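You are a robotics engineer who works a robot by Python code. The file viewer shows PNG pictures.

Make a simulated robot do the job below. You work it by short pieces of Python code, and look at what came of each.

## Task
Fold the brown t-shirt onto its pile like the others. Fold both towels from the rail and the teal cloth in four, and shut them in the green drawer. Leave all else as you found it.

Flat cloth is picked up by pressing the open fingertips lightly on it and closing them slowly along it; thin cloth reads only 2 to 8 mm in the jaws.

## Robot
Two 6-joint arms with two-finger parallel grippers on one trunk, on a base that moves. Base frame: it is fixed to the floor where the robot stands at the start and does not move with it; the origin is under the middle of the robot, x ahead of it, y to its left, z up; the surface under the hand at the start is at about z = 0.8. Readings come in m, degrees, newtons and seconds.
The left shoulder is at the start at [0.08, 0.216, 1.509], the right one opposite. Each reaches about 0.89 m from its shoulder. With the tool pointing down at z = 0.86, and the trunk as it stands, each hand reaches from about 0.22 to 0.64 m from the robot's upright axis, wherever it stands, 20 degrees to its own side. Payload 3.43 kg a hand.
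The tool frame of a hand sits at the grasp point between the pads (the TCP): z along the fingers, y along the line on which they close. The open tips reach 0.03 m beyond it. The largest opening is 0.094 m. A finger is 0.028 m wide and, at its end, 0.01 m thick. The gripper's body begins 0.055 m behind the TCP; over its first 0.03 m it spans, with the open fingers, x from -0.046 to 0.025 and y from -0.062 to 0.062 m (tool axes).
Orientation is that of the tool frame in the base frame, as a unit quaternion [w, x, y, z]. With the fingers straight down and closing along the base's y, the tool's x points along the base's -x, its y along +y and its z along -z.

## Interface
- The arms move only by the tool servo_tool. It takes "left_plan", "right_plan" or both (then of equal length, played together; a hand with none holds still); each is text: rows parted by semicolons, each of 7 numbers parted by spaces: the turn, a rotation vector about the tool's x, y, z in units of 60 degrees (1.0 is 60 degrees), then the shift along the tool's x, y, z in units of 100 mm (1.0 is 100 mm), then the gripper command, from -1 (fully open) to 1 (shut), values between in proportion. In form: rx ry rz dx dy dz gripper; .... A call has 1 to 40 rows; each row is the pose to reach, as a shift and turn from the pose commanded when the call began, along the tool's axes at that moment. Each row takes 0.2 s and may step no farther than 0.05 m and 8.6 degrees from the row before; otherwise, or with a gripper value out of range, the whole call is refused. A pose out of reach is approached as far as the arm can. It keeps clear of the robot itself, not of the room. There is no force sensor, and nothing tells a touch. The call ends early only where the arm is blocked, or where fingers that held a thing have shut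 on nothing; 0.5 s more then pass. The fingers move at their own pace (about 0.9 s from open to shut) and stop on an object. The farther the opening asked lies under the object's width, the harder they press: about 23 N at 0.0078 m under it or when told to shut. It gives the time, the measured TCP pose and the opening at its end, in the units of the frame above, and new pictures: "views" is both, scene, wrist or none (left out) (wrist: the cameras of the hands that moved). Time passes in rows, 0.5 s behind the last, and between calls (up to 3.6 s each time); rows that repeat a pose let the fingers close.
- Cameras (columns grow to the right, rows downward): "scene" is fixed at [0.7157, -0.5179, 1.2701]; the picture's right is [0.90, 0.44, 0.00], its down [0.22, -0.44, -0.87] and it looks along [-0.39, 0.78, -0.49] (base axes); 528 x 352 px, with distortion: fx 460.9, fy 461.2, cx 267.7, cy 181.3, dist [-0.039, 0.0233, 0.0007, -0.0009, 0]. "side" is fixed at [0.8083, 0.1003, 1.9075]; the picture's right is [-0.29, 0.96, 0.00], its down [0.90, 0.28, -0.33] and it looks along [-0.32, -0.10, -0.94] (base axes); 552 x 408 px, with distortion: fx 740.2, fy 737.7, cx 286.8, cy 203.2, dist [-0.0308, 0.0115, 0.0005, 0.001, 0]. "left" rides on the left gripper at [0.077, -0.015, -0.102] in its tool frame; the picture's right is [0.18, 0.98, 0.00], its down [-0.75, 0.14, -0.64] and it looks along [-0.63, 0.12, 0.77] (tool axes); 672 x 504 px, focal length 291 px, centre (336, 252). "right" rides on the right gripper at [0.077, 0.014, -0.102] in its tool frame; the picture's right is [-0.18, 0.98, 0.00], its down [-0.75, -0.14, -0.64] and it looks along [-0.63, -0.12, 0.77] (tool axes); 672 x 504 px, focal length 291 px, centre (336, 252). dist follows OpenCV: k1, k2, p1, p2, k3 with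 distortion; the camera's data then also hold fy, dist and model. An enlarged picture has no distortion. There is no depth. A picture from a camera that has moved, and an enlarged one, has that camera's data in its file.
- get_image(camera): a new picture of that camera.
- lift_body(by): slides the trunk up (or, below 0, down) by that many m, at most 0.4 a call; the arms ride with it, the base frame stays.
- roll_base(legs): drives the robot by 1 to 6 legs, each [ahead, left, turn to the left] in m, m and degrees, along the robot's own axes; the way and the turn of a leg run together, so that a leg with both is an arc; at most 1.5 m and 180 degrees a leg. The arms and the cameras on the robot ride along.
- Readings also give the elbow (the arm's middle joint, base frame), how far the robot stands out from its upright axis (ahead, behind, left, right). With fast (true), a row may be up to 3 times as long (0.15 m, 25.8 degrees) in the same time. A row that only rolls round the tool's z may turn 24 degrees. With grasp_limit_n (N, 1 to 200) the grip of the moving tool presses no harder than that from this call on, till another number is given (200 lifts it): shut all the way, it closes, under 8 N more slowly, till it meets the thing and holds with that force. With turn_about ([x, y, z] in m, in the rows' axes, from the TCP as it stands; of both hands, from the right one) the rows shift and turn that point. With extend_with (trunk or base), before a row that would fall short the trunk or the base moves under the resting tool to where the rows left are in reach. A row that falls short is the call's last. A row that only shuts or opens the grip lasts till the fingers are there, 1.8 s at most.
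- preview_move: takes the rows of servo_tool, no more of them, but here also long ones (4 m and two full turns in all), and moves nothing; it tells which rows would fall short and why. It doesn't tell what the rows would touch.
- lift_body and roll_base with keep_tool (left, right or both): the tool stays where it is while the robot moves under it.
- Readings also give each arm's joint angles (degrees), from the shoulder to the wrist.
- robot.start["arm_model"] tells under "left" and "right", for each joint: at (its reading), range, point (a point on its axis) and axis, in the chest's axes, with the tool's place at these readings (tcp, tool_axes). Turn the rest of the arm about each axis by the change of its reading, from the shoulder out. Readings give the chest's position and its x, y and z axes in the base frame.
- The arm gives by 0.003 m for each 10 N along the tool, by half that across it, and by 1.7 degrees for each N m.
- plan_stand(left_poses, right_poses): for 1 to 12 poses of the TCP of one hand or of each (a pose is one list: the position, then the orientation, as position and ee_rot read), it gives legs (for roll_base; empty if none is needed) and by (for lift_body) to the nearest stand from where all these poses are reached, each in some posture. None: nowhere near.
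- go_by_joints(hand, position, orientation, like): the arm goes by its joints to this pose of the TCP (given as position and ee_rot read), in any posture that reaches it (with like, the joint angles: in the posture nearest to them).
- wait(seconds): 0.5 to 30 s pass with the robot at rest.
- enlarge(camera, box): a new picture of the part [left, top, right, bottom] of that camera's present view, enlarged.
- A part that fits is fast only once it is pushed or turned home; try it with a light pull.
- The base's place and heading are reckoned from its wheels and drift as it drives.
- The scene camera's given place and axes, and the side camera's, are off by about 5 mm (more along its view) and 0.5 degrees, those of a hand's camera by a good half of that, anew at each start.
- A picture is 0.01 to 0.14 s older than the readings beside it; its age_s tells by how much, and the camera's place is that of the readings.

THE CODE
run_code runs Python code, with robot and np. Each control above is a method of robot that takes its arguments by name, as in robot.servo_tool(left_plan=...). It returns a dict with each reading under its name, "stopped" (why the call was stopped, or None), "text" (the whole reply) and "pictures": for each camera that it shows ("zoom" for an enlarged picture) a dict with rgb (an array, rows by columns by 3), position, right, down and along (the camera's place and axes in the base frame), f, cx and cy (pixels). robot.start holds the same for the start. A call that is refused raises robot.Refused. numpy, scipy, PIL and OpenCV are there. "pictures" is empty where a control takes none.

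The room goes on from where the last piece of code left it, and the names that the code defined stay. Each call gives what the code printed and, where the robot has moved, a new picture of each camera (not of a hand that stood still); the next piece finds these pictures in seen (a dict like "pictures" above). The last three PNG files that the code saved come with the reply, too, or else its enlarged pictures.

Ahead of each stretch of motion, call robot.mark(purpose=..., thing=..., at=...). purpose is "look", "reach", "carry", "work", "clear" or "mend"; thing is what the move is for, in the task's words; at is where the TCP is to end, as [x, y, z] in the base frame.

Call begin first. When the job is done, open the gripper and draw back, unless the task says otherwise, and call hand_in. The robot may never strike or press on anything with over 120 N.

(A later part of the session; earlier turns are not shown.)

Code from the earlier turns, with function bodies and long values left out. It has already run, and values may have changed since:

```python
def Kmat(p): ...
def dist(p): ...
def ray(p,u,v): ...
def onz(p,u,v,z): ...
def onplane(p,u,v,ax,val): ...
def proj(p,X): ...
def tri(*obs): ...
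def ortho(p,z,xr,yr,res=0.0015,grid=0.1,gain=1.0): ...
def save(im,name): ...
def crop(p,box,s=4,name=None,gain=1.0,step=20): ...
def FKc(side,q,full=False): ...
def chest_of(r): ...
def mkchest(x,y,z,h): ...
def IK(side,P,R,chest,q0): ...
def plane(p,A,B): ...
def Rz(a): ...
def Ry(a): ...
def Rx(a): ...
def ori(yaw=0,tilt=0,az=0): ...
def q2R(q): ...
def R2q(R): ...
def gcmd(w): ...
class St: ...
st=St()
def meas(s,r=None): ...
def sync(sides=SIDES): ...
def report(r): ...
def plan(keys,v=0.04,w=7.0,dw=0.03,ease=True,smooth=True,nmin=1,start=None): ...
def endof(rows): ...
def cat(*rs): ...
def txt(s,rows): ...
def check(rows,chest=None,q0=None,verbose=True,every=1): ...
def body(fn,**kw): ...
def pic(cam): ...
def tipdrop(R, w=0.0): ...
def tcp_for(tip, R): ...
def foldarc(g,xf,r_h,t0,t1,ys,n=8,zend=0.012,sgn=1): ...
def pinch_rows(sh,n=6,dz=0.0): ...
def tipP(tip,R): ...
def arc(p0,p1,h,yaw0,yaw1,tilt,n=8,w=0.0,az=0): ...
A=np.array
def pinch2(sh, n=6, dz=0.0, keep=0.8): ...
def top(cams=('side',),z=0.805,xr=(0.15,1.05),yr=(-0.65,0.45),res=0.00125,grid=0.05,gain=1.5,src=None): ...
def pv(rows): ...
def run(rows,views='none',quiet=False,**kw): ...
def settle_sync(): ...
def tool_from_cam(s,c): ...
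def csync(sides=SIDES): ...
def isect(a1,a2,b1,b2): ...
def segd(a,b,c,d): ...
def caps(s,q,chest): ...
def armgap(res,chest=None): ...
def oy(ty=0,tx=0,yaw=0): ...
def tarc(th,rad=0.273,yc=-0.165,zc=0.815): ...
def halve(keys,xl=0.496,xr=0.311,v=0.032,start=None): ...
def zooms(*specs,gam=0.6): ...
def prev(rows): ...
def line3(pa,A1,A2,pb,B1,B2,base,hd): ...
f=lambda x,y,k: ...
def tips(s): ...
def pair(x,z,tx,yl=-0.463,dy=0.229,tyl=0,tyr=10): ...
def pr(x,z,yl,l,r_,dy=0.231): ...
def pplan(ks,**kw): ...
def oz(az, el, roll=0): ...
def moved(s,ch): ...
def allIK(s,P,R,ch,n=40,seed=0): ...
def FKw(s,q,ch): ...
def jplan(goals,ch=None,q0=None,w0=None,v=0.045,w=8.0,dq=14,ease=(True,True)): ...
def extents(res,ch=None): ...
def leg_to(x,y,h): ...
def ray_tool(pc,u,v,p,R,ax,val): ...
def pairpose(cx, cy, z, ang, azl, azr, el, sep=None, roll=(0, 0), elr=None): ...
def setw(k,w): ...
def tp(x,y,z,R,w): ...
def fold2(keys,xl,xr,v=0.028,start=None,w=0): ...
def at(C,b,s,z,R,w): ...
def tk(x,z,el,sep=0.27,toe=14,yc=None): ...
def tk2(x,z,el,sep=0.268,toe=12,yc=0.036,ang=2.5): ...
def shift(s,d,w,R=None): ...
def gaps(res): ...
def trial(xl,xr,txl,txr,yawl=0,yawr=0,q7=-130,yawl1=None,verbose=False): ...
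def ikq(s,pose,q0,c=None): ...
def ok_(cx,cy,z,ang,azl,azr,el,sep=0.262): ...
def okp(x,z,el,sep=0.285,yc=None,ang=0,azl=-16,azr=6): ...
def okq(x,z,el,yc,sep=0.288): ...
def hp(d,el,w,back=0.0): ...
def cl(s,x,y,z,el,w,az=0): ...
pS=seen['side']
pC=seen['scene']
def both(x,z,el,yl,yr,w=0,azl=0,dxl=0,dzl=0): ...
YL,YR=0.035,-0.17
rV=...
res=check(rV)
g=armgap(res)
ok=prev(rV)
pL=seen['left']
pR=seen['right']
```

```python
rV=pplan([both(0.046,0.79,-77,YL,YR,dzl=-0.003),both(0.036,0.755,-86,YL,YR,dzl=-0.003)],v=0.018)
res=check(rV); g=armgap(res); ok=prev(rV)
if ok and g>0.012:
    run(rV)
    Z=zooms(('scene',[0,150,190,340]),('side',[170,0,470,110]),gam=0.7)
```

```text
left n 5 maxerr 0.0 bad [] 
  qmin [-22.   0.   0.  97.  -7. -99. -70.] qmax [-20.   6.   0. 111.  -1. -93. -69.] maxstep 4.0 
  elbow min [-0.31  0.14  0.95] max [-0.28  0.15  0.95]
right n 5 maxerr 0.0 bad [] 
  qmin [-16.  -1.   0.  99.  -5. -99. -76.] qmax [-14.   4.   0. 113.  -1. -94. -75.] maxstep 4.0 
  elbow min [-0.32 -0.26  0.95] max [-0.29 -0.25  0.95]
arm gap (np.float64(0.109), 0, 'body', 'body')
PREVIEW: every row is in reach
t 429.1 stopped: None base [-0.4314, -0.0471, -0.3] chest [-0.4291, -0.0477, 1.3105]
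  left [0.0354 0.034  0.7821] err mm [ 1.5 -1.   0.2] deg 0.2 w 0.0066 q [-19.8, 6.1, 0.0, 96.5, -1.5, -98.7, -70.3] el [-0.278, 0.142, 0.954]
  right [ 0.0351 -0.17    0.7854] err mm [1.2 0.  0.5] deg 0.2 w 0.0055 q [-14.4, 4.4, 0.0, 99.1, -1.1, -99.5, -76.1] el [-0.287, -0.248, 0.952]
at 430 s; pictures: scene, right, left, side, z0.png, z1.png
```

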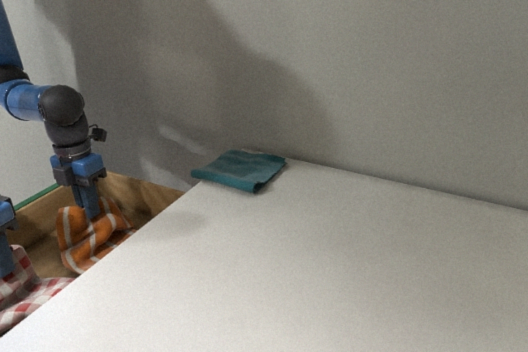

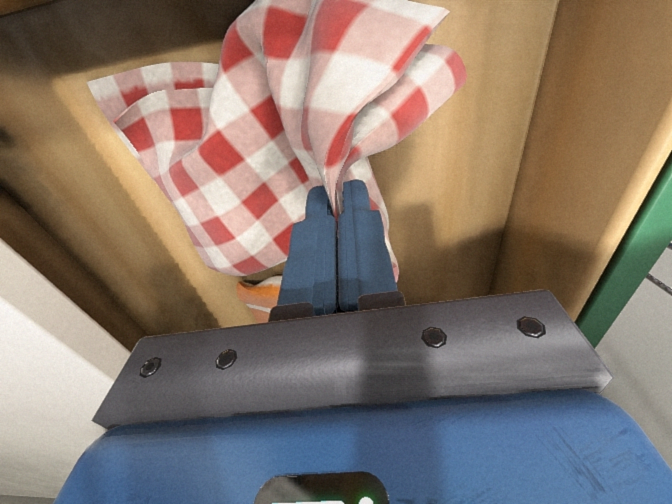

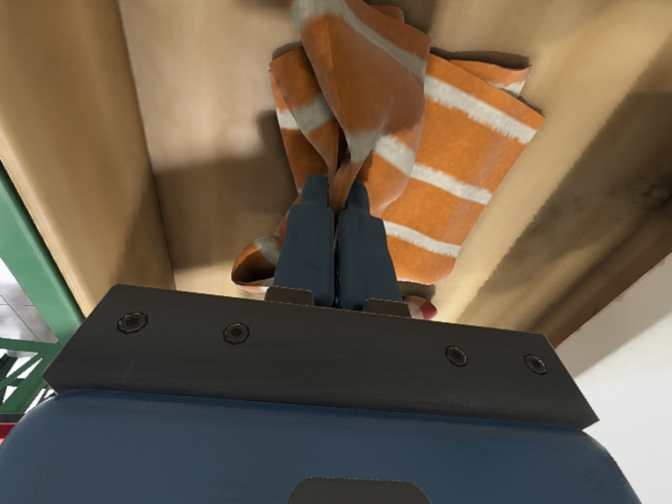

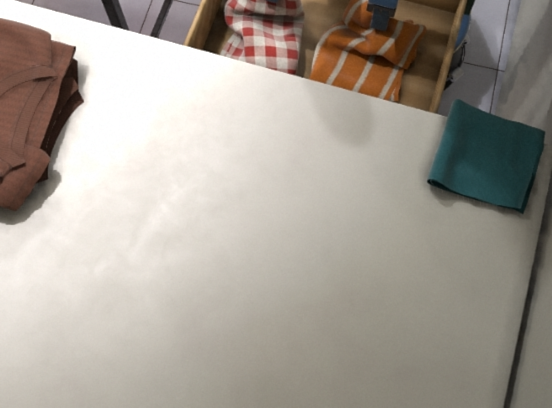

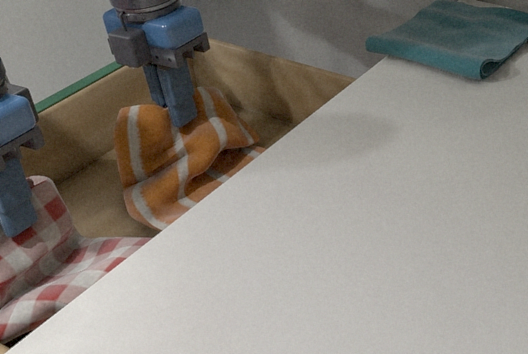

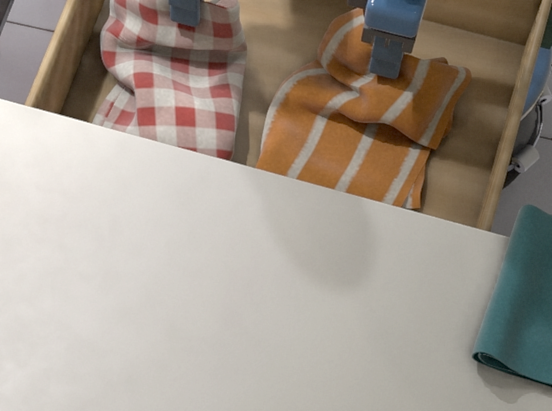

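```python
print('red hem',onz(seen['right'],88,82,0.688),'orange hem',onz(seen['left'],543,118,0.69))
rV=pplan([both(0.0,0.757,-84,YL,YR,dzl=-0.003),both(-0.028,0.735,-86,YL,YR,dzl=-0.003),both(-0.04,0.715,-88,YL,YR,dzl=-0.002)],v=0.016)
res=check(rV); g=armgap(res); ok=prev(rV)
if ok and g>0.012:
    run(rV)
    Z=zooms(('scene',[0,150,190,340]),('side',[170,0,470,110]),gam=0.7)
```

```text
red hem [ 0.1881 -0.2417  0.688 ] orange hem [0.1719 0.0828 0.69  ]
left n 8 maxerr 0.0 bad [] 
  qmin [-24.  -4.   0.  98.  -2. -99. -70.] qmax [-20.   5.   0. 105.  -1. -95. -66.] maxstep 3.0 
  elbow min [-0.34  0.14  0.95] max [-0.29  0.16  0.95]
right n 8 maxerr 0.0 bad [] 
  qmin [ -17.   -6.    0.  101.   -2. -100.  -76.] qmax [-15.   3.   0. 108.  -1. -95. -73.] maxstep 3.0 
  elbow min [-0.35 -0.26  0.95] max [-0.3  -0.25  0.95]
arm gap (np.float64(0.109), 0, 'body', 'body')
PREVIEW: every row is in reach
t 433.1 stopped: None base [-0.4314, -0.0471, -0.3] chest [-0.429, -0.0477, 1.3105]
  left [-0.04    0.0336  0.7431] err mm [ 1.  -1.4  0.1] deg 0.5 w 0.0066 q [-24.1, -4.5, 0.0, 101.4, -1.2, -94.7, -65.9] el [-0.341, 0.164, 0.946]
  right [-0.0391 -0.1701  0.7445] err mm [ 1.9 -0.1 -0.5] deg 0.2 w 0.0055 q [-17.3, -6.2, 0.0, 103.4, -0.7, -95.4, -73.0] el [-0.352, -0.264, 0.946]
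at 433 s; pictures: scene, right, left, side, z0.png, z1.png
```

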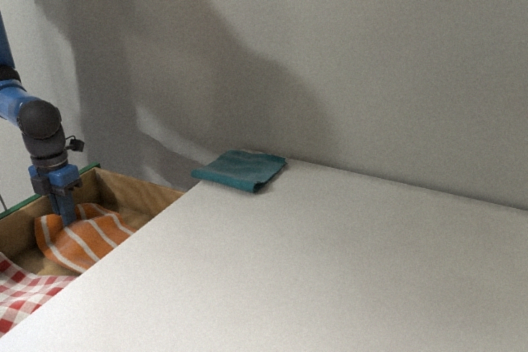

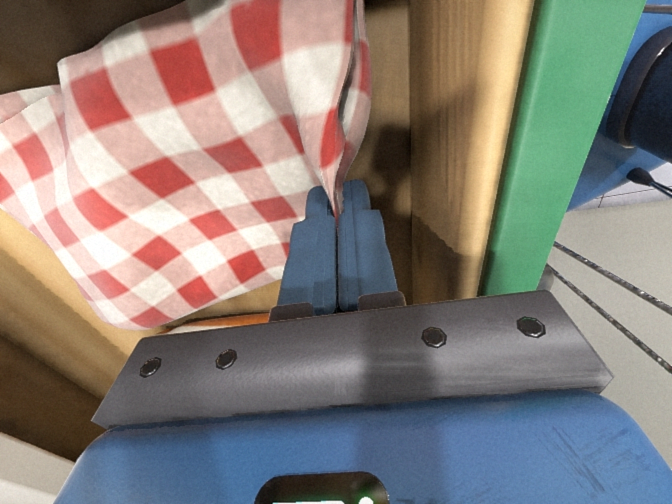

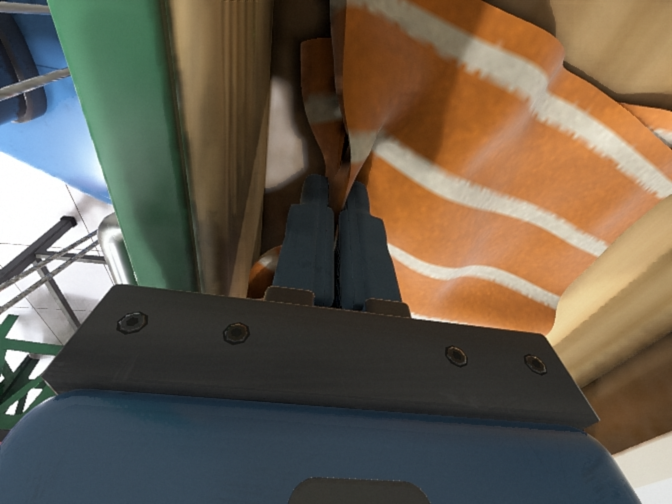

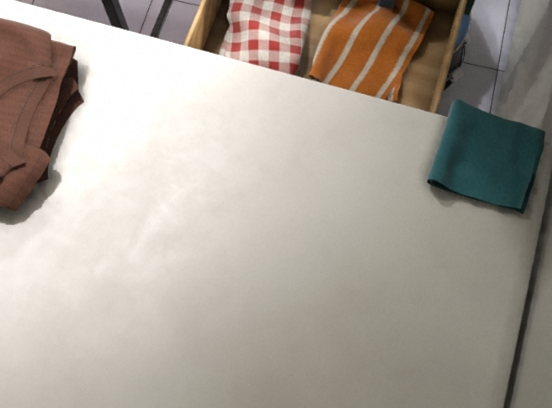

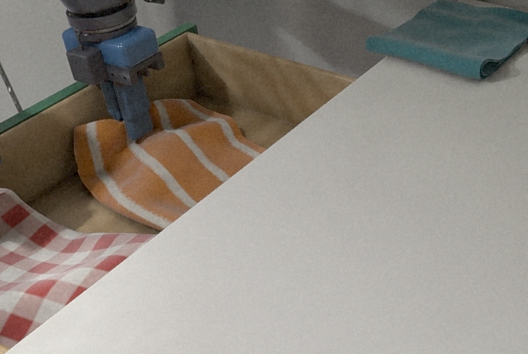

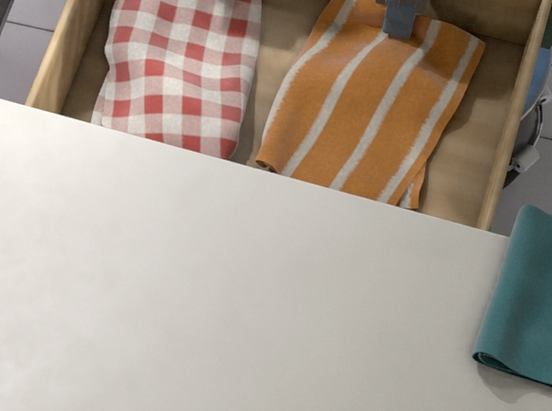

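```python
r1=pplan([both(-0.043,0.715,-88,YL,YR,0.014),both(-0.046,0.722,-88,YL,YR,0.024),both(-0.044,0.765,-89,YL,YR,0.026)],v=0.02,dw=0.01,ease=False)
r2=pplan([both(0.02,0.775,-90,0.04,-0.178,0.06),both(0.078,0.745,-90,0.042,-0.183,0.085),both(0.082,0.690,-90,0.042,-0.183,0.085)],v=0.03,start=endof(r1))
rows=cat(r1,r2); res=check(rows); g=armgap(res); ok=prev(rows)
if ok and g>0.012:
    robot.mark(purpose='clear',thing='both towels',at=list(map(float,r1['right'][-1][0])))
    run(r1,quiet=True)
    robot.mark(purpose='reach',thing='both towels',at=list(map(float,r2['right'][-1][0])))
    run(r2)
```

```text
left n 13 maxerr 0.0 bad [] 
  qmin [ -24.   -5.    0.   73.   -1. -107.  -74.] qmax [-16.  15.   0. 110.   0. -88. -66.] maxstep 7.0 
  elbow min [-0.34  0.13  0.95] max [-0.22  0.17  0.97]
right n 13 maxerr 0.0 bad [] 
  qmin [ -18.   -7.    0.   75.   -1. -107.  -79.] qmax [-11.  14.   0. 112.  -0. -89. -73.] maxstep 7.0 
  elbow min [-0.36 -0.27  0.95] max [-0.23 -0.24  0.97]
arm gap (np.float64(0.109), 0, 'body', 'body')
PREVIEW: every row is in reach
t 436.5 stopped: None base [-0.4314, -0.0471, -0.3] chest [-0.4293, -0.0477, 1.3105]
  left [0.0834 0.0415 0.7207] err mm [ 1.4 -0.5  0.7] deg 0.1 w 0.085 q [-16.2, 15.7, 0.0, 72.6, -0.2, -88.4, -73.6] el [-0.22, 0.13, 0.972]
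  right [ 0.0845 -0.1832  0.7209] err mm [ 2.5 -0.2  0.9] deg 0.3 w 0.0852 q [-10.7, 14.1, 0.0, 75.0, -0.2, -89.0, -79.5] el [-0.228, -0.241, 0.968]
at 437 s; pictures: scene, right, left, side
```

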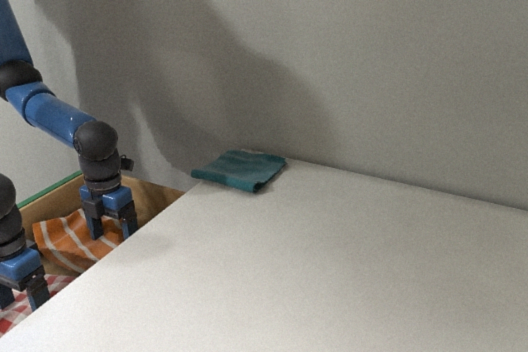

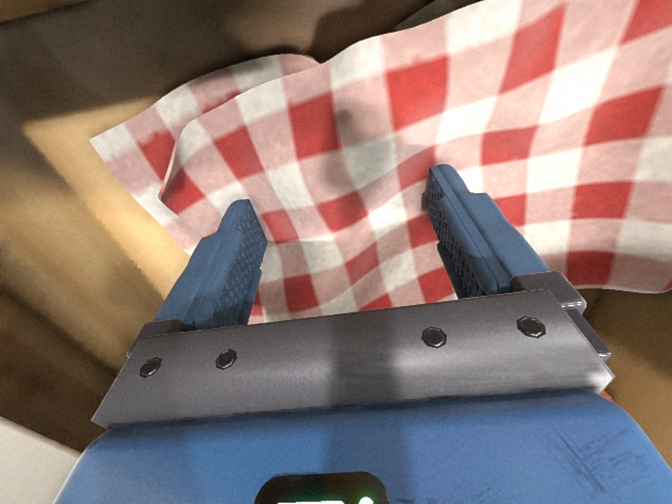

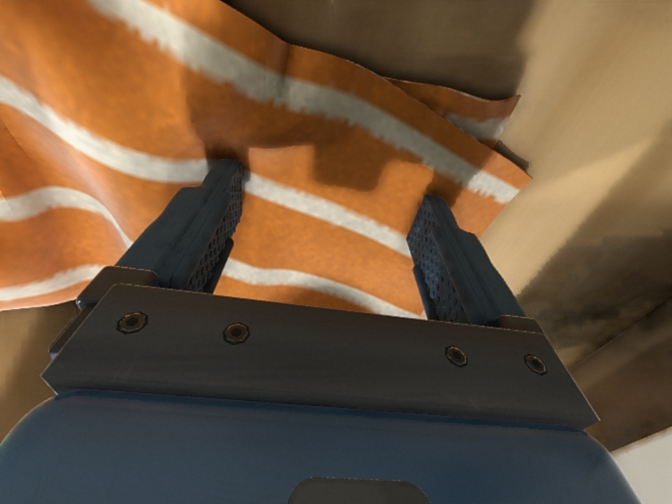

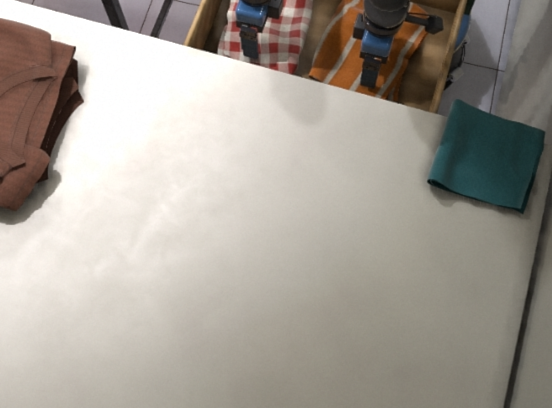

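```python
print(st.cmd, st.w)
print(st.last['text'] if isinstance(st.last, dict) else st.last)
for c in ['side','scene','left','right']:
    p=pic(c)
    save(p['rgb'], c+'_now.png') if c!='scene' else None
```

```text
{'left': (array([0.082, 0.042, 0.72 ]), array([[-0.,  1.,  0.],
       [ 1.,  0.,  0.],
       [ 0.,  0., -1.]])), 'right': (array([ 0.082, -0.183,  0.72 ]), array([[ 0., -1.,  0.],
       [-1.,  0., -0.],
       [ 0.,  0., -1.]]))} {'left': 0.085, 'right': 0.085}
t: 436.5
left_position: [0.0834, 0.0415, 0.7207]
left_ee_rot: [0.0, 0.707, 0.707, 0.001]
left_width: 0.085
left_joint angles: [-16.2, 15.7, 0.0, 72.6, -0.2, -88.4, -73.6]
left_elbow: [-0.22, 0.13, 0.972]
right_position: [0.0845, -0.1832, 0.7209]
right_ee_rot: [0.001, 0.708, -0.707, 0.002]
right_width: 0.0852
right_joint angles: [-10.7, 14.1, 0.0, 75.0, -0.2, -89.0, -79.5]
right_elbow: [-0.228, -0.241, 0.968]
left joints allow a turn about the tool's z of: [90.0, -240.0]
right joints allow a turn about the tool's z of: [250.0, -90.0]
trunk travel left (down, up): [-0.642, 0.198]
robot x, y, heading: [-0.4314, -0.0471, -0.3]
stands out: [0.57, 0.38, 0.32, 0.33]
chest position: [-0.4293, -0.0477, 1.3105]
chest axes: [[1.0, -0.002, -0.0001], [0.002, 1.0, 0.0], [0.0001, 0.0, 1.0]]
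at 437 s; pictures: side_now.png, left_now.png, right_now.png
```

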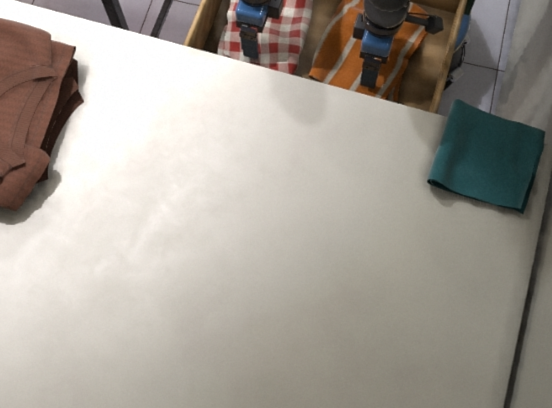

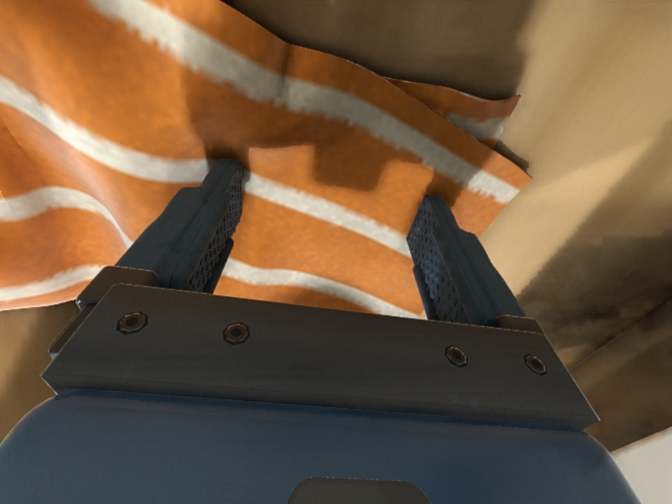

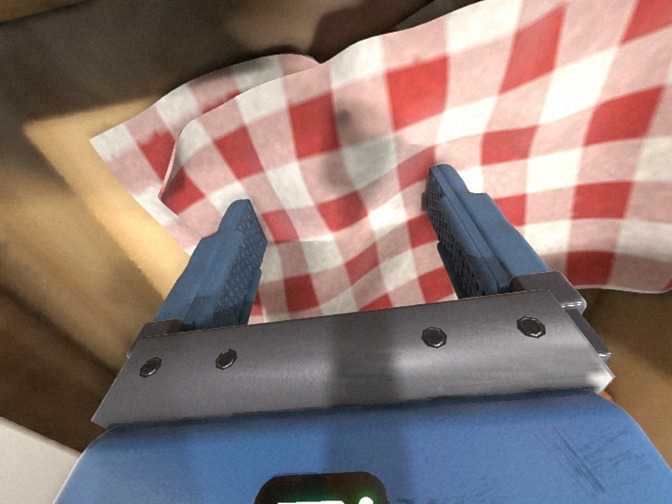

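```python
robot.mark(purpose='work',thing='towels in the green drawer (press lightly to slide them clear of the front wall)',at=[0.082,0.042,0.716])
rows=plan({'left':[shift('left',[0,0,-0.004],0.085)],'right':[shift('right',[0,0,-0.004],0.085)]})
r=run(rows)
for s in ['left','right']: print(s,(meas(s)[0]-st.cmd[s][0]).round(4))
```

```text
t 437.1 stopped: None base [-0.4314, -0.0471, -0.3] chest [-0.4305, -0.0476, 1.3106]
  left [0.0832 0.0415 0.7187] err mm [ 1.2 -0.5  2.7] deg 0.1 w 0.085 q [-16.2, 15.9, 0.0, 72.0, -0.2, -87.8, -73.7] el [-0.22, 0.13, 0.972]
  right [ 0.0844 -0.1831  0.7189] err mm [ 2.4 -0.1  2.9] deg 0.4 w 0.0852 q [-10.7, 14.2, 0.0, 74.3, -0.2, -88.4, -79.5] el [-0.227, -0.241, 0.969]
left [ 0.0012 -0.0005  0.0027]
right [ 0.0024 -0.0001  0.0029]
at 437 s; pictures: scene, side
```

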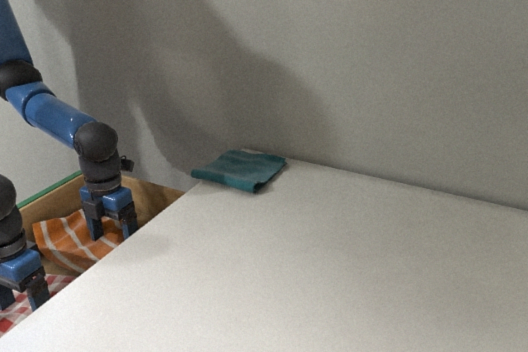

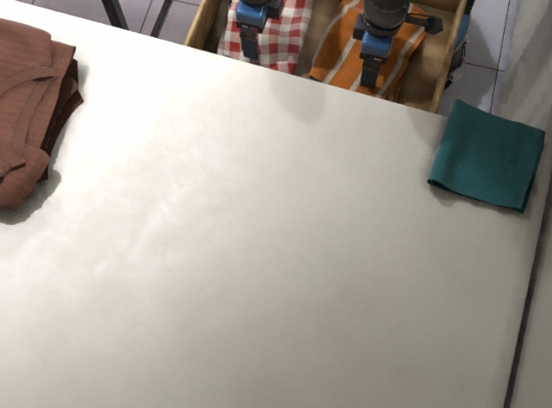

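```python
robot.mark(purpose='work',thing='towels in the green drawer (slide them flat)',at=[0.122,0.042,0.716])
rows=plan({'left':[shift('left',[0.04,0,0],0.085)],'right':[shift('right',[0.04,0,0],0.085)]},v=0.008)
r=run(rows,views='wrist')
for s in ['left','right']: print(s,(meas(s)[0]-st.cmd[s][0]).round(4))
zooms(('side',[170,0,480,130]),('scene',[0,150,200,352]))
```

```text
t 439.4 stopped: None base [-0.4314, -0.0471, -0.3] chest [-0.4304, -0.0477, 1.3105]
  left [0.1224 0.0409 0.7187] err mm [ 0.4 -1.1  2.7] deg 0.2 w 0.085 q [-15.0, 23.2, 0.0, 61.1, -0.2, -84.3, -74.9] el [-0.178, 0.122, 0.992]
  right [ 0.1234 -0.1828  0.7184] err mm [1.4 0.2 2.4] deg 0.3 w 0.0851 q [-9.9, 21.5, 0.0, 63.6, -0.2, -85.1, -80.3] el [-0.185, -0.235, 0.987]
left [ 0.0004 -0.0011  0.0027]
right [0.0014 0.0002 0.0024]
at 439 s; pictures: scene, right, left, side, z0.png, z1.png
```

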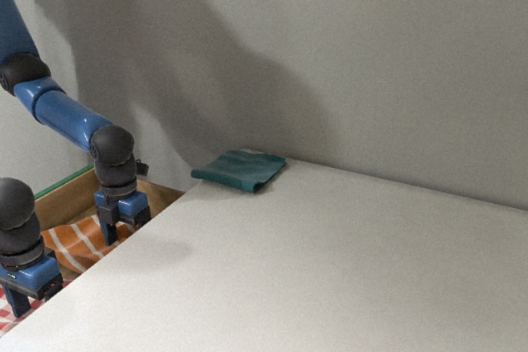

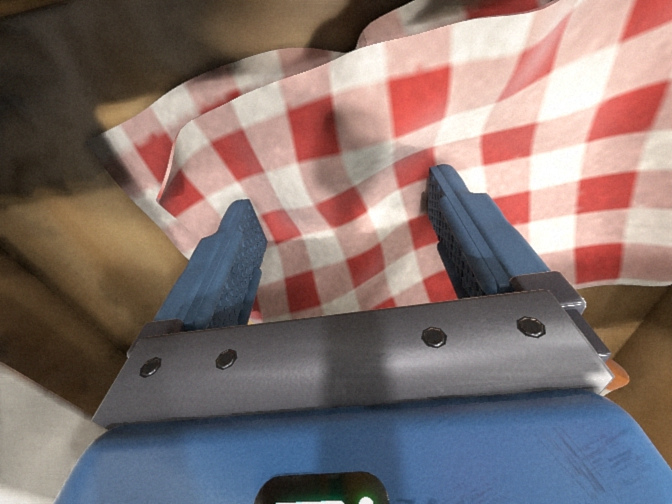

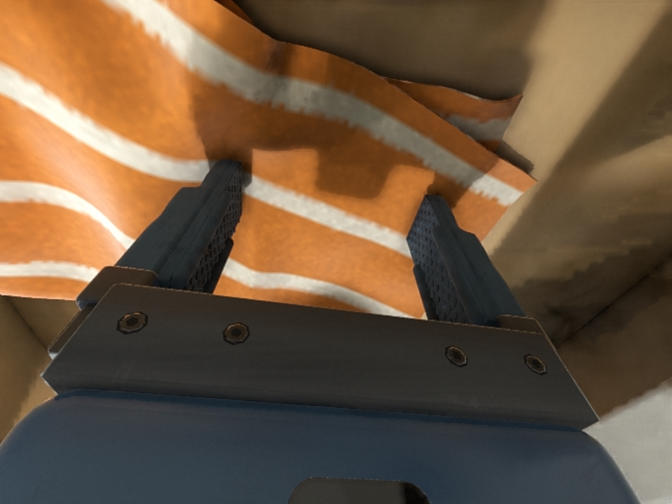

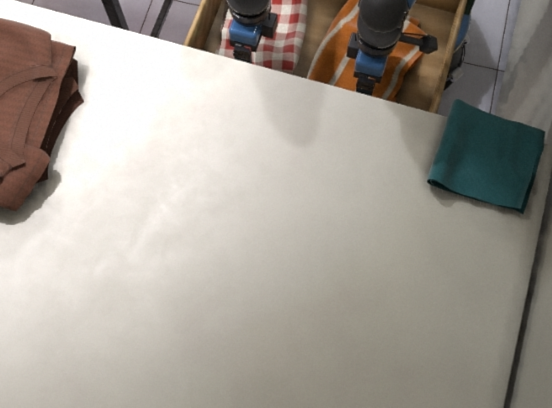

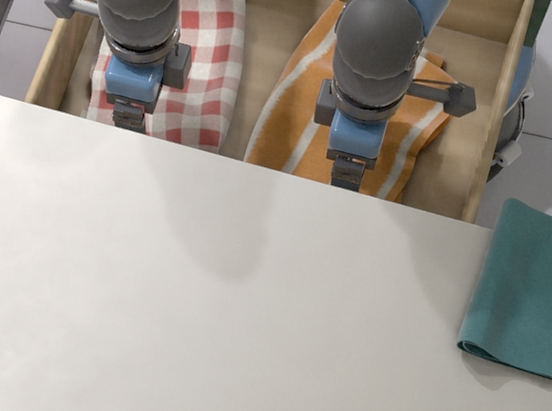

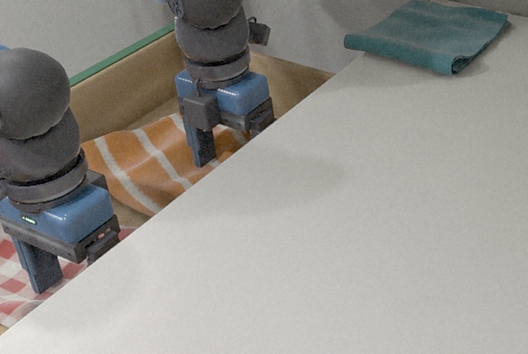

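```python
robot.mark(purpose='clear',thing='towels in the green drawer',at=[0.09,0.06,0.91])
L=[shift('left',[0,0,0.03],0.085),shift('left',[-0.03,0.02,0.19],0.08)]
Rr=[shift('right',[0,0,0.03],0.085),shift('right',[-0.04,0.0,0.19],0.08)]
rows=plan({'left':L,'right':Rr},v=0.035)
res=check(rows); print(armgap(res))
if prev(rows):
    r=run(rows,views='wrist')
    zooms(('side',[170,0,480,130]),('scene',[0,150,200,352]))
```

```text
left n 7 maxerr 22.1 bad [5, 6] 
  qmin [ -15.   19.    0.   65.    0. -115.  -77.] qmax [-13.  23.   0.  98.   0. -87. -75.] maxstep 7.0 
  elbow min [-0.2   0.12  0.98] max [-0.18  0.13  0.99]
right n 7 maxerr 26.5 bad [5, 6] 
  qmin [ -11.   17.    0.   67.    0. -115.  -80.] qmax [-10.  21.   0. 102.   0. -88. -79.] maxstep 7.0 
  elbow min [-0.21 -0.24  0.97] max [-0.19 -0.24  0.99]
arm gap (np.float64(0.129), 0, 'body', 'body')
0.129
PREVIEW: left hand would fall short: row 6, 7 (row 6: joint 5 at its end (1 is at the shoulder); short by 0.011 m and 0.0 degrees; the last pose is in reach with the trunk moved by 0.05 m; with extend_with the robot looks for a place from which the rows are in reach)
right hand would fall short: row 6, 7 (row 6: joint 5 at its end (1 is at the shoulder); short by 0.018 m and 0.0 degrees; the last pose is in reach with the trunk moved by 0.05 m; with extend_with the robot looks for a place from which the rows are in reach)
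at 439 s; pictures: scene, side
```

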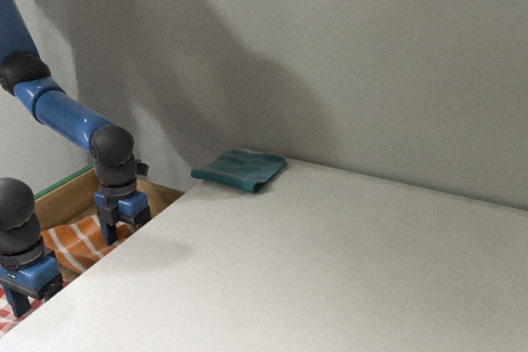

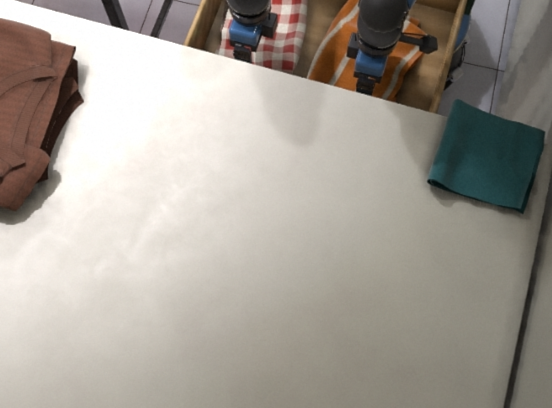

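```python
L=[shift('left',[0,0,0.03],0.085),cl('left',0.09,0.07,0.88,-74,0.075)]
Rr=[shift('right',[0,0,0.03],0.085),cl('right',0.06,-0.17,0.88,-74,0.075)]
rows=plan({'left':L,'right':Rr},v=0.035)
res=check(rows); print(armgap(res))
if prev(rows):
    r=run(rows,views='wrist')
    zooms(('side',[170,0,480,130]),('scene',[0,150,200,352]))
```

```text
left n 8 maxerr 0.0 bad [] 
  qmin [ -15.   11.    0.   64.   -4. -108.  -77.] qmax [-14.  23.   0. 113.   0. -87. -75.] maxstep 9.0 
  elbow min [-0.25  0.12  0.96] max [-0.18  0.14  0.99]
right n 8 maxerr 0.0 bad [] 
  qmin [ -15.    6.    0.   67.   -4. -109.  -80.] qmax [-10.  21.   0. 118.   0. -88. -77.] maxstep 9.0 
  elbow min [-0.28 -0.24  0.95] max [-0.19 -0.24  0.99]
arm gap (np.float64(0.129), 0, 'body', 'body')
0.129
PREVIEW: every row is in reach
t 441.6 stopped: None base [-0.4314, -0.0471, -0.3] chest [-0.4288, -0.0478, 1.3105]
  left [0.082  0.0689 0.9096] err mm [ 0.3 -1.1  0.8] deg 0.2 w 0.076 q [-14.8, 10.4, 0.0, 113.4, -4.5, -108.2, -77.1] el [-0.25, 0.142, 0.961]
  right [ 0.0534 -0.1699  0.9092] err mm [1.7 0.1 0.4] deg 0.3 w 0.0745 q [-15.4, 6.4, 0.0, 118.6, -4.8, -109.5, -76.9] el [-0.275, -0.243, 0.955]
at 442 s; pictures: scene, right, left, side, z0.png, z1.png
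```

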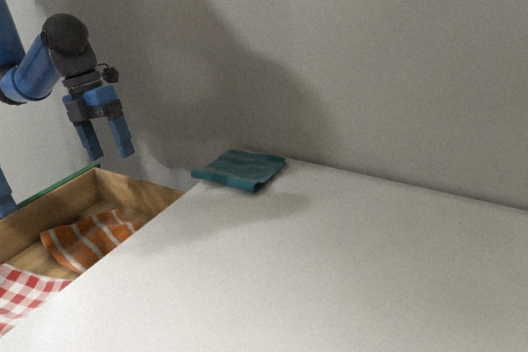

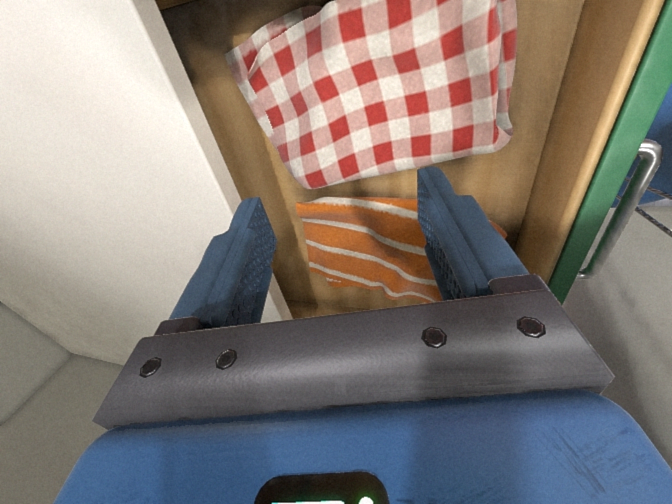

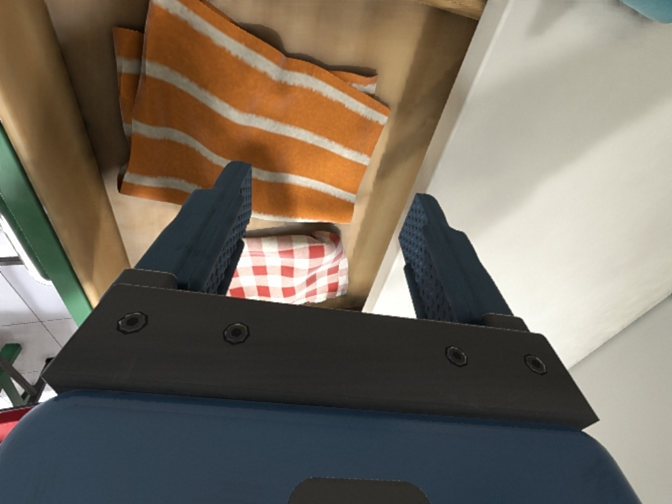

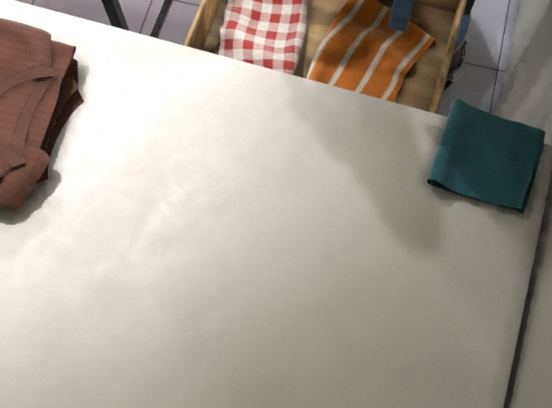

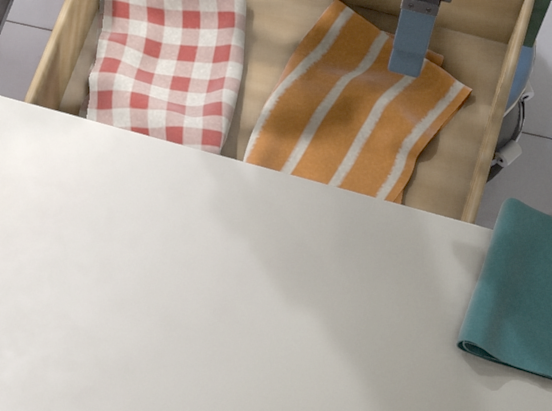

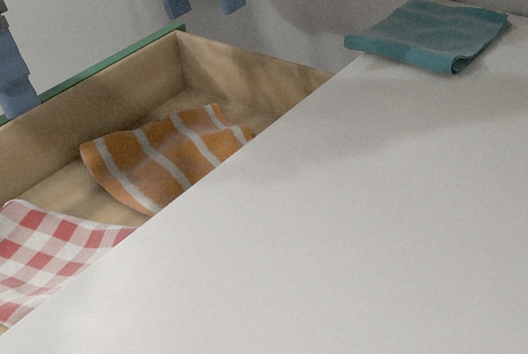

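```python
P_l=pic('left'); P_r=pic('right'); P_s=pic('side'); P_c=pic('scene')
save(ortho(P_l,0.69,(-0.12,0.36),(-0.32,0.2),res=0.0007,grid=0.05,gain=1.3),'ol.png')
save(ortho(P_r,0.69,(-0.12,0.36),(-0.32,0.2),res=0.0007,grid=0.05,gain=1.3),'or.png')
save(ortho(P_s,0.805,(0.1,0.42),(0.1,0.42),res=0.0005,grid=0.05,gain=1.6),'os.png')
```

```text
at 442 s; pictures: ol.png, or.png, os.png
```

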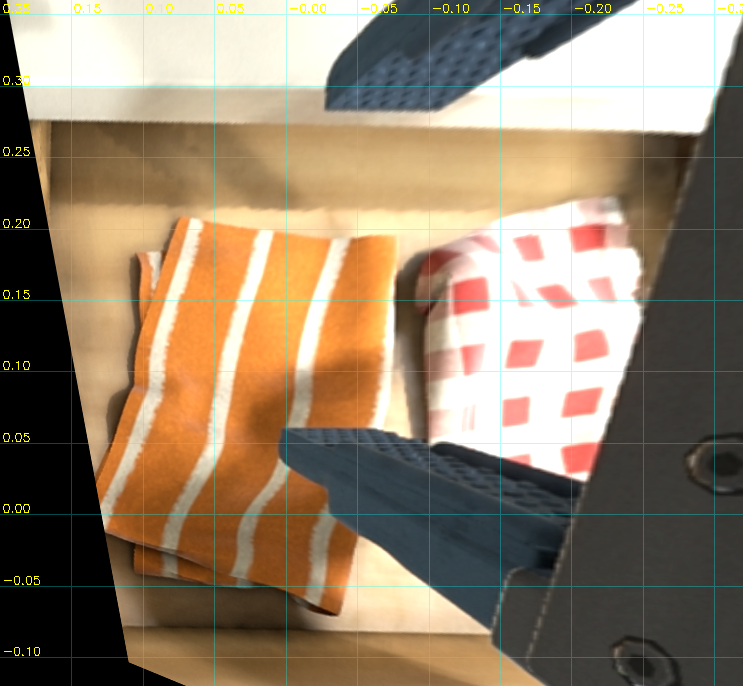

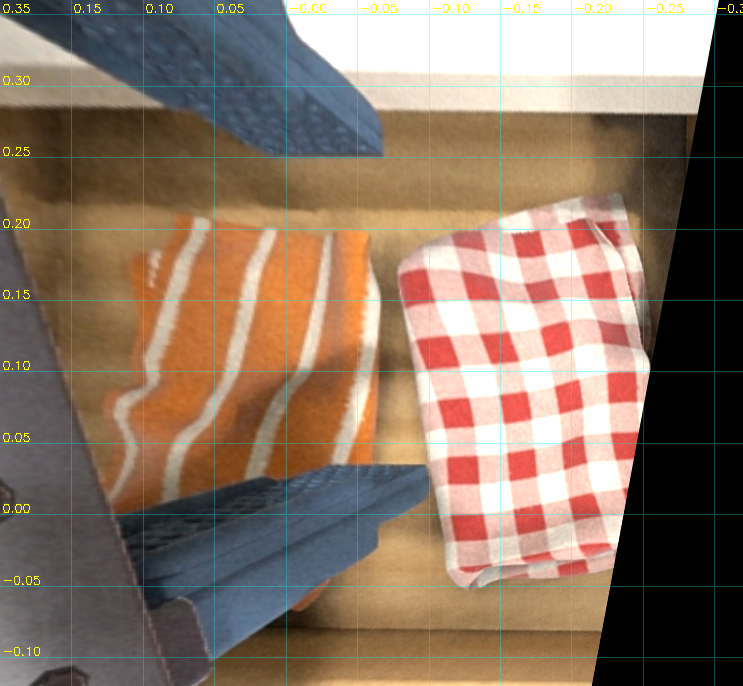

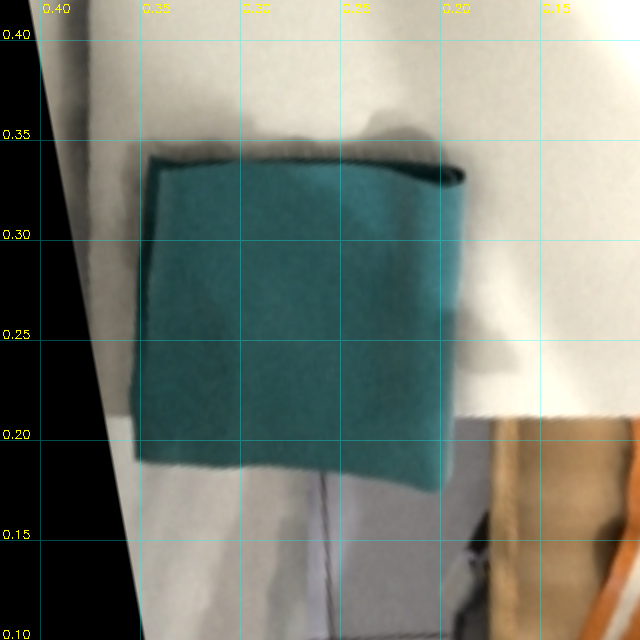

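```python
Z=zooms(('left',[90,0,420,248]),('right',[210,0,540,248]),('scene',[0,180,160,330]),gam=0.8)
```

```text
at 442 s; pictures: z0.png, z1.png, z2.png
```

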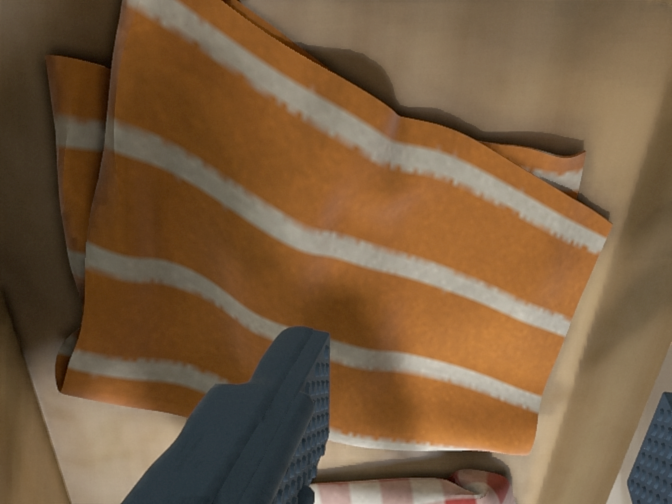

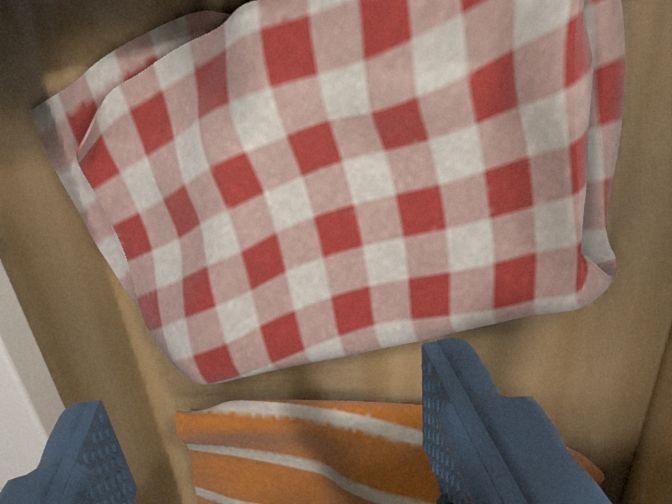

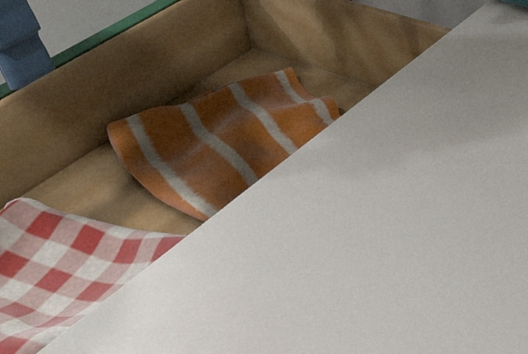

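```python
print('orange near right',tri((Z[0],58,390),(Z[2],108,126)))
print('orange near right (right cam)',tri((Z[0],58,390),(Z[1],604,474)))
print('orange far right',tri((Z[0],533,452),(Z[1],176,411)))
print('orange near left top',tri((P_l,150,2),(Z[2],290,68)))
print('red near left',tri((Z[1],612,290),(Z[2],12,200)))
print('red far left',tri((Z[1],200,382),(P_l,338,235)))
Zs=zooms(('side',[280,0,470,140]),gam=0.8)[0]
```

```text
orange near right (array([-0.0629, -0.0241,  0.7072]), [0.0023, 0.0023])
orange near right (right cam) (array([-0.0634, -0.025 ,  0.7086]), [0.0009, 0.0009])
orange far right (array([ 0.189 , -0.0663,  0.7043]), [0.0017, 0.0017])
orange near left top (array([-0.0045,  0.1317,  0.6948]), [0.0086, 0.0086])
red near left (array([-0.0503, -0.1265,  0.7029]), [0.0009, 0.0009])
red far left (array([ 0.1698, -0.0861,  0.7045]), [0.0047, 0.0047])
at 442 s; pictures: z0.png
```

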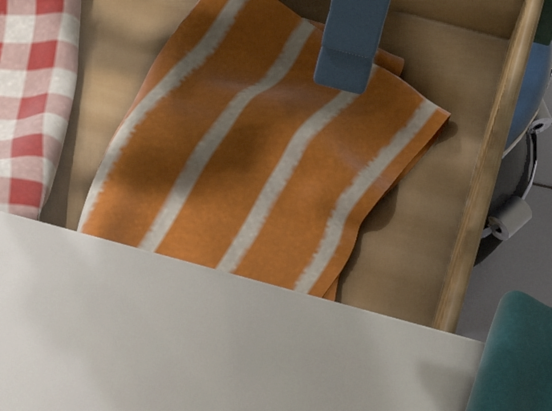

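```python
print('cam outer end',onz(P_s,442,22,0.82))
for (u,v) in [(455,100),(500,115),(545,131)]: print(onz(P_s,u,v,0.807))
YT=0.262
L=[cl('left',0.11,0.2,0.875,-45,0.065,az=2),cl('left',0.135,YT,0.835,-27,0.06,az=2)]
rows=plan({'left':L},v=0.035)
res=check(rows); 
full=plan({'left':L+[cl('left',0.206,YT,0.799,-27,0.06,az=2)]},v=0.035)
res=check(full); prev(full)
P,R,w=full['left'][-1]; print('cam',P+R@A([0.077,-0.015,-0.102]))
```

```text
cam outer end [0.0464 0.1433 0.82  ]
[0.1791 0.1987 0.807 ]
[0.1841 0.276  0.807 ]
[0.1909 0.3526 0.807 ]
left n 8 maxerr 0.0 bad [] 
  qmin [ -12.  -11.    0.  106.   -4. -105. -117.] qmax [ 18.   8.   0. 122.  24. -36. -79.] maxstep 13.0 
  elbow min [-0.38  0.15  0.95] max [-0.26  0.17  0.96]
left n 11 maxerr 0.0 bad [] 
  qmin [ -13.  -11.    0.   89.   -4. -105. -117.] qmax [ 17.   8.   0. 122.  24. -28. -79.] maxstep 12.0 
  elbow min [-0.38  0.15  0.95] max [-0.26  0.18  0.96]
PREVIEW: every row is in reach
cam [0.079  0.3346 0.8456]
at 442 s; pictures: scene, side
```

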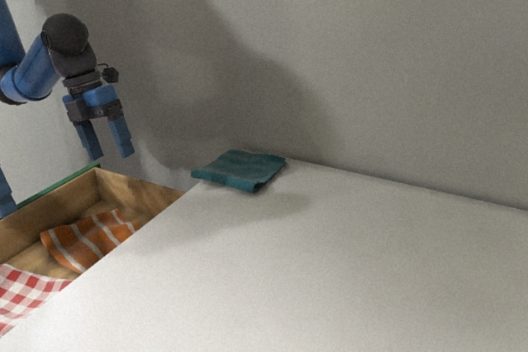

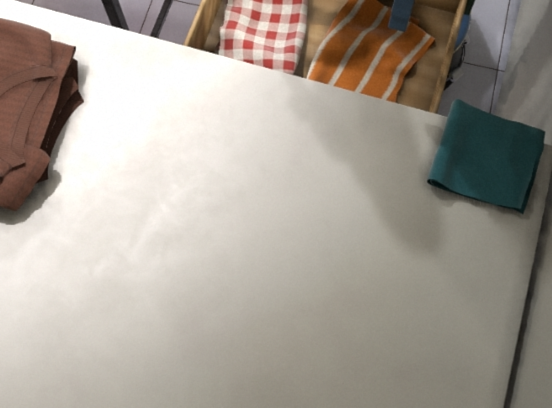

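```python
YT=0.265
robot.mark(purpose='reach',thing='teal cloth',at=[0.108,YT,0.849])
L=[cl('left',0.11,0.2,0.875,-45,0.065,az=1),cl('left',0.135,YT,0.835,-27,0.06,az=0)]
rows=plan({'left':L},v=0.035)
r=run(rows,views='wrist')
Z=zooms(('scene',[150,120,300,220]),('side',[400,50,552,230]))
```

```text
t 443.6 stopped: None base [-0.4314, -0.0471, -0.3] chest [-0.429, -0.0476, 1.3105]
  left [0.1085 0.2646 0.85  ] err mm [ 0.2 -0.4  1.4] deg 0.6 w 0.0599 q [19.4, -10.5, 0.0, 106.1, 29.1, -37.0, -123.0] el [-0.377, 0.158, 0.948]
  right [ 0.0534 -0.1697  0.9092] err mm [1.7 0.3 0.4] deg 0.2 w 0.0745 q [-15.4, 6.5, 0.0, 118.5, -4.8, -109.5, -76.9] el [-0.275, -0.243, 0.955]
at 444 s; pictures: scene, left, side, z0.png, z1.png
```

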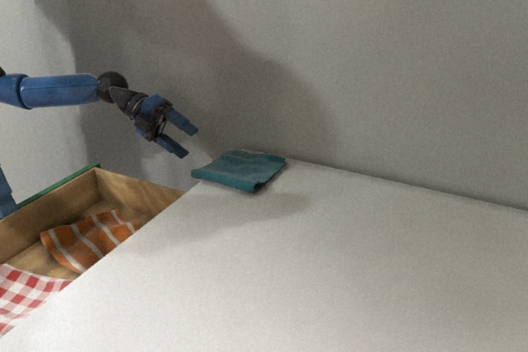

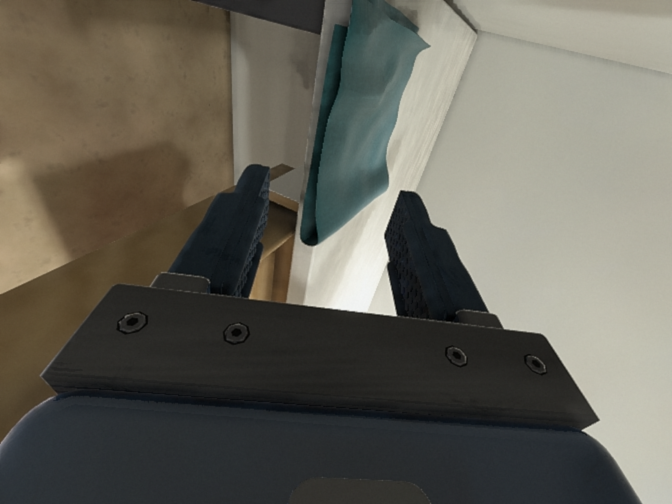

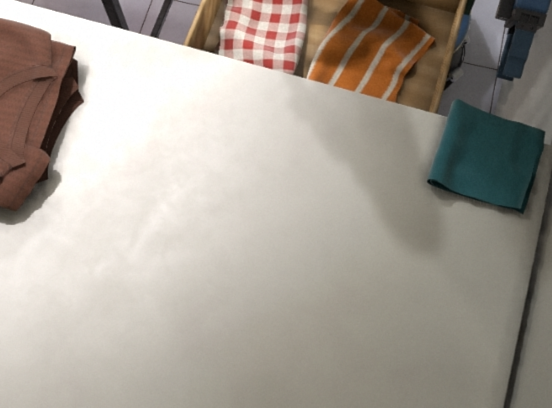

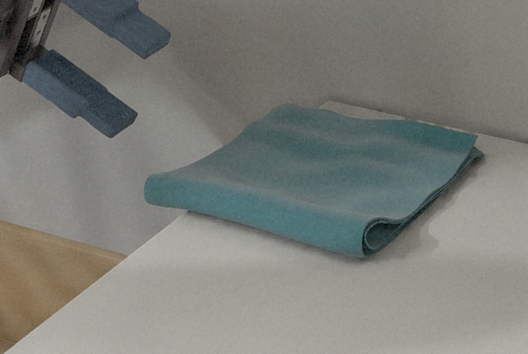

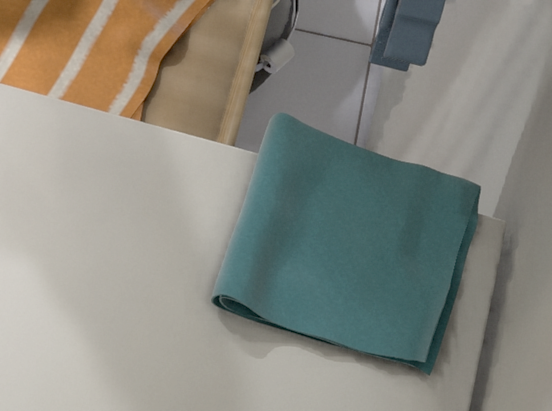

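```python
P_l=pic('left')
Zl=zooms(('left',[200,0,540,255]),gam=0.6)[0]
print('near right',tri((P_l,308,243),(Z[0],147,190),(Z[1],278,116)))
print('near left top',tri((P_l,352,0),(Z[0],283,105),(Z[1],479,186)))
# near edge: cut the side camera's rays with heights and project into the wrist picture
im=Zl['rgb'].copy(); im=(255*(im/255.)**0.6).astype(np.uint8)
import cv2
for (u,v) in [(310,127),(350,146),(400,161),(440,172)]:
    for z,c in [(0.795,(255,0,0)),(0.80,(255,255,0)),(0.81,(0,255,0)),(0.82,(0,0,255))]:
        X=onz(Z[1],u,v,z); q=proj(Zl,X); q=np.ravel(q); cv2.circle(im,(int(q[0]),int(q[1])),2,c,-1)
    print(onz(Z[1],u,v,0.807))
save(im,'z0.png')
```

```text
near right (array([0.1779, 0.1988, 0.8021]), [0.0025, 0.003, 0.0025])
near left top (array([0.189 , 0.3493, 0.7995]), [0.0029, 0.0039, 0.0041])
[0.1814 0.2251 0.807 ]
[0.188  0.2562 0.807 ]
[0.1891 0.2934 0.807 ]
[0.1892 0.3228 0.807 ]
at 444 s; pictures: z0.png
```

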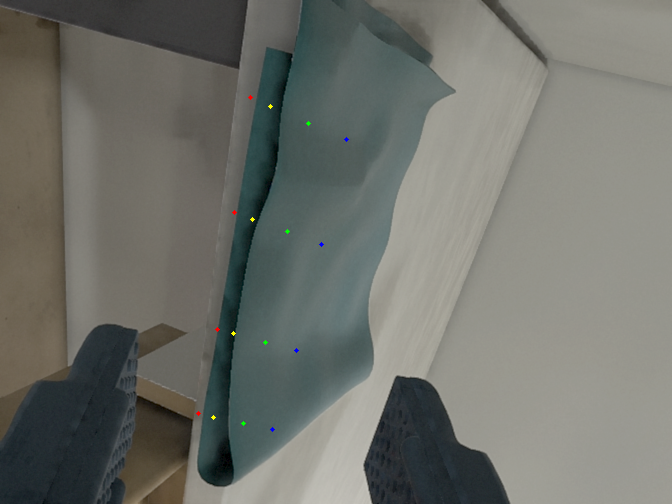

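```python
print(Zl['position'])
for y in (0.335,0.34,0.345,0.35): print(y,onplane(Zl,267,47,1,y))
for (u,v) in [(267,47),(255,120),(240,200),(228,280),(215,360),(200,455)]:
    print((u,v),[onz(Zl,u,v,z).round(4) for z in (0.795,0.798,0.801)])
for (u,v) in [(247,0),(225,200),(205,370),(190,500)]: print('edge',onplane(Zl,u,v,0,0.21))
Z2=zooms(('left',[290,0,400,82]),('left',[280,110,400,200]),('side',[500,110,552,170]),gam=0.5)
```

```text
[0.0116 0.3423 0.8825]
0.335 [0.2365 0.335  0.771 ]
0.34 [0.0825 0.34   0.8474]
0.345 [-0.0716  0.345   0.9237]
0.35 [-0.2256  0.35    1.0001]
(267, 47) [array([0.1882, 0.3366, 0.795 ]), array([0.1821, 0.3368, 0.798 ]), array([0.1761, 0.337 , 0.801 ])]
(255, 120) [array([0.1872, 0.3198, 0.795 ]), array([0.1812, 0.3205, 0.798 ]), array([0.1751, 0.3213, 0.801 ])]
(240, 200) [array([0.1847, 0.2989, 0.795 ]), array([0.1788, 0.3003, 0.798 ]), array([0.1728, 0.3018, 0.801 ])]
(228, 280) [array([0.184 , 0.2744, 0.795 ]), array([0.1781, 0.2767, 0.798 ]), array([0.1722, 0.279 , 0.801 ])]
(215, 360) [array([0.1824, 0.2457, 0.795 ]), array([0.1765, 0.249 , 0.798 ]), array([0.1707, 0.2523, 0.801 ])]
(200, 455) [array([0.1804, 0.204 , 0.795 ]), array([0.1746, 0.2088, 0.798 ]), array([0.1689, 0.2135, 0.801 ])]
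edge [0.21   0.3455 0.7755]
edge [0.21   0.291  0.7763]
edge [0.21   0.2237 0.7768]
edge [0.21   0.1502 0.7774]
at 444 s; pictures: z0.png, z1.png, z2.png
```

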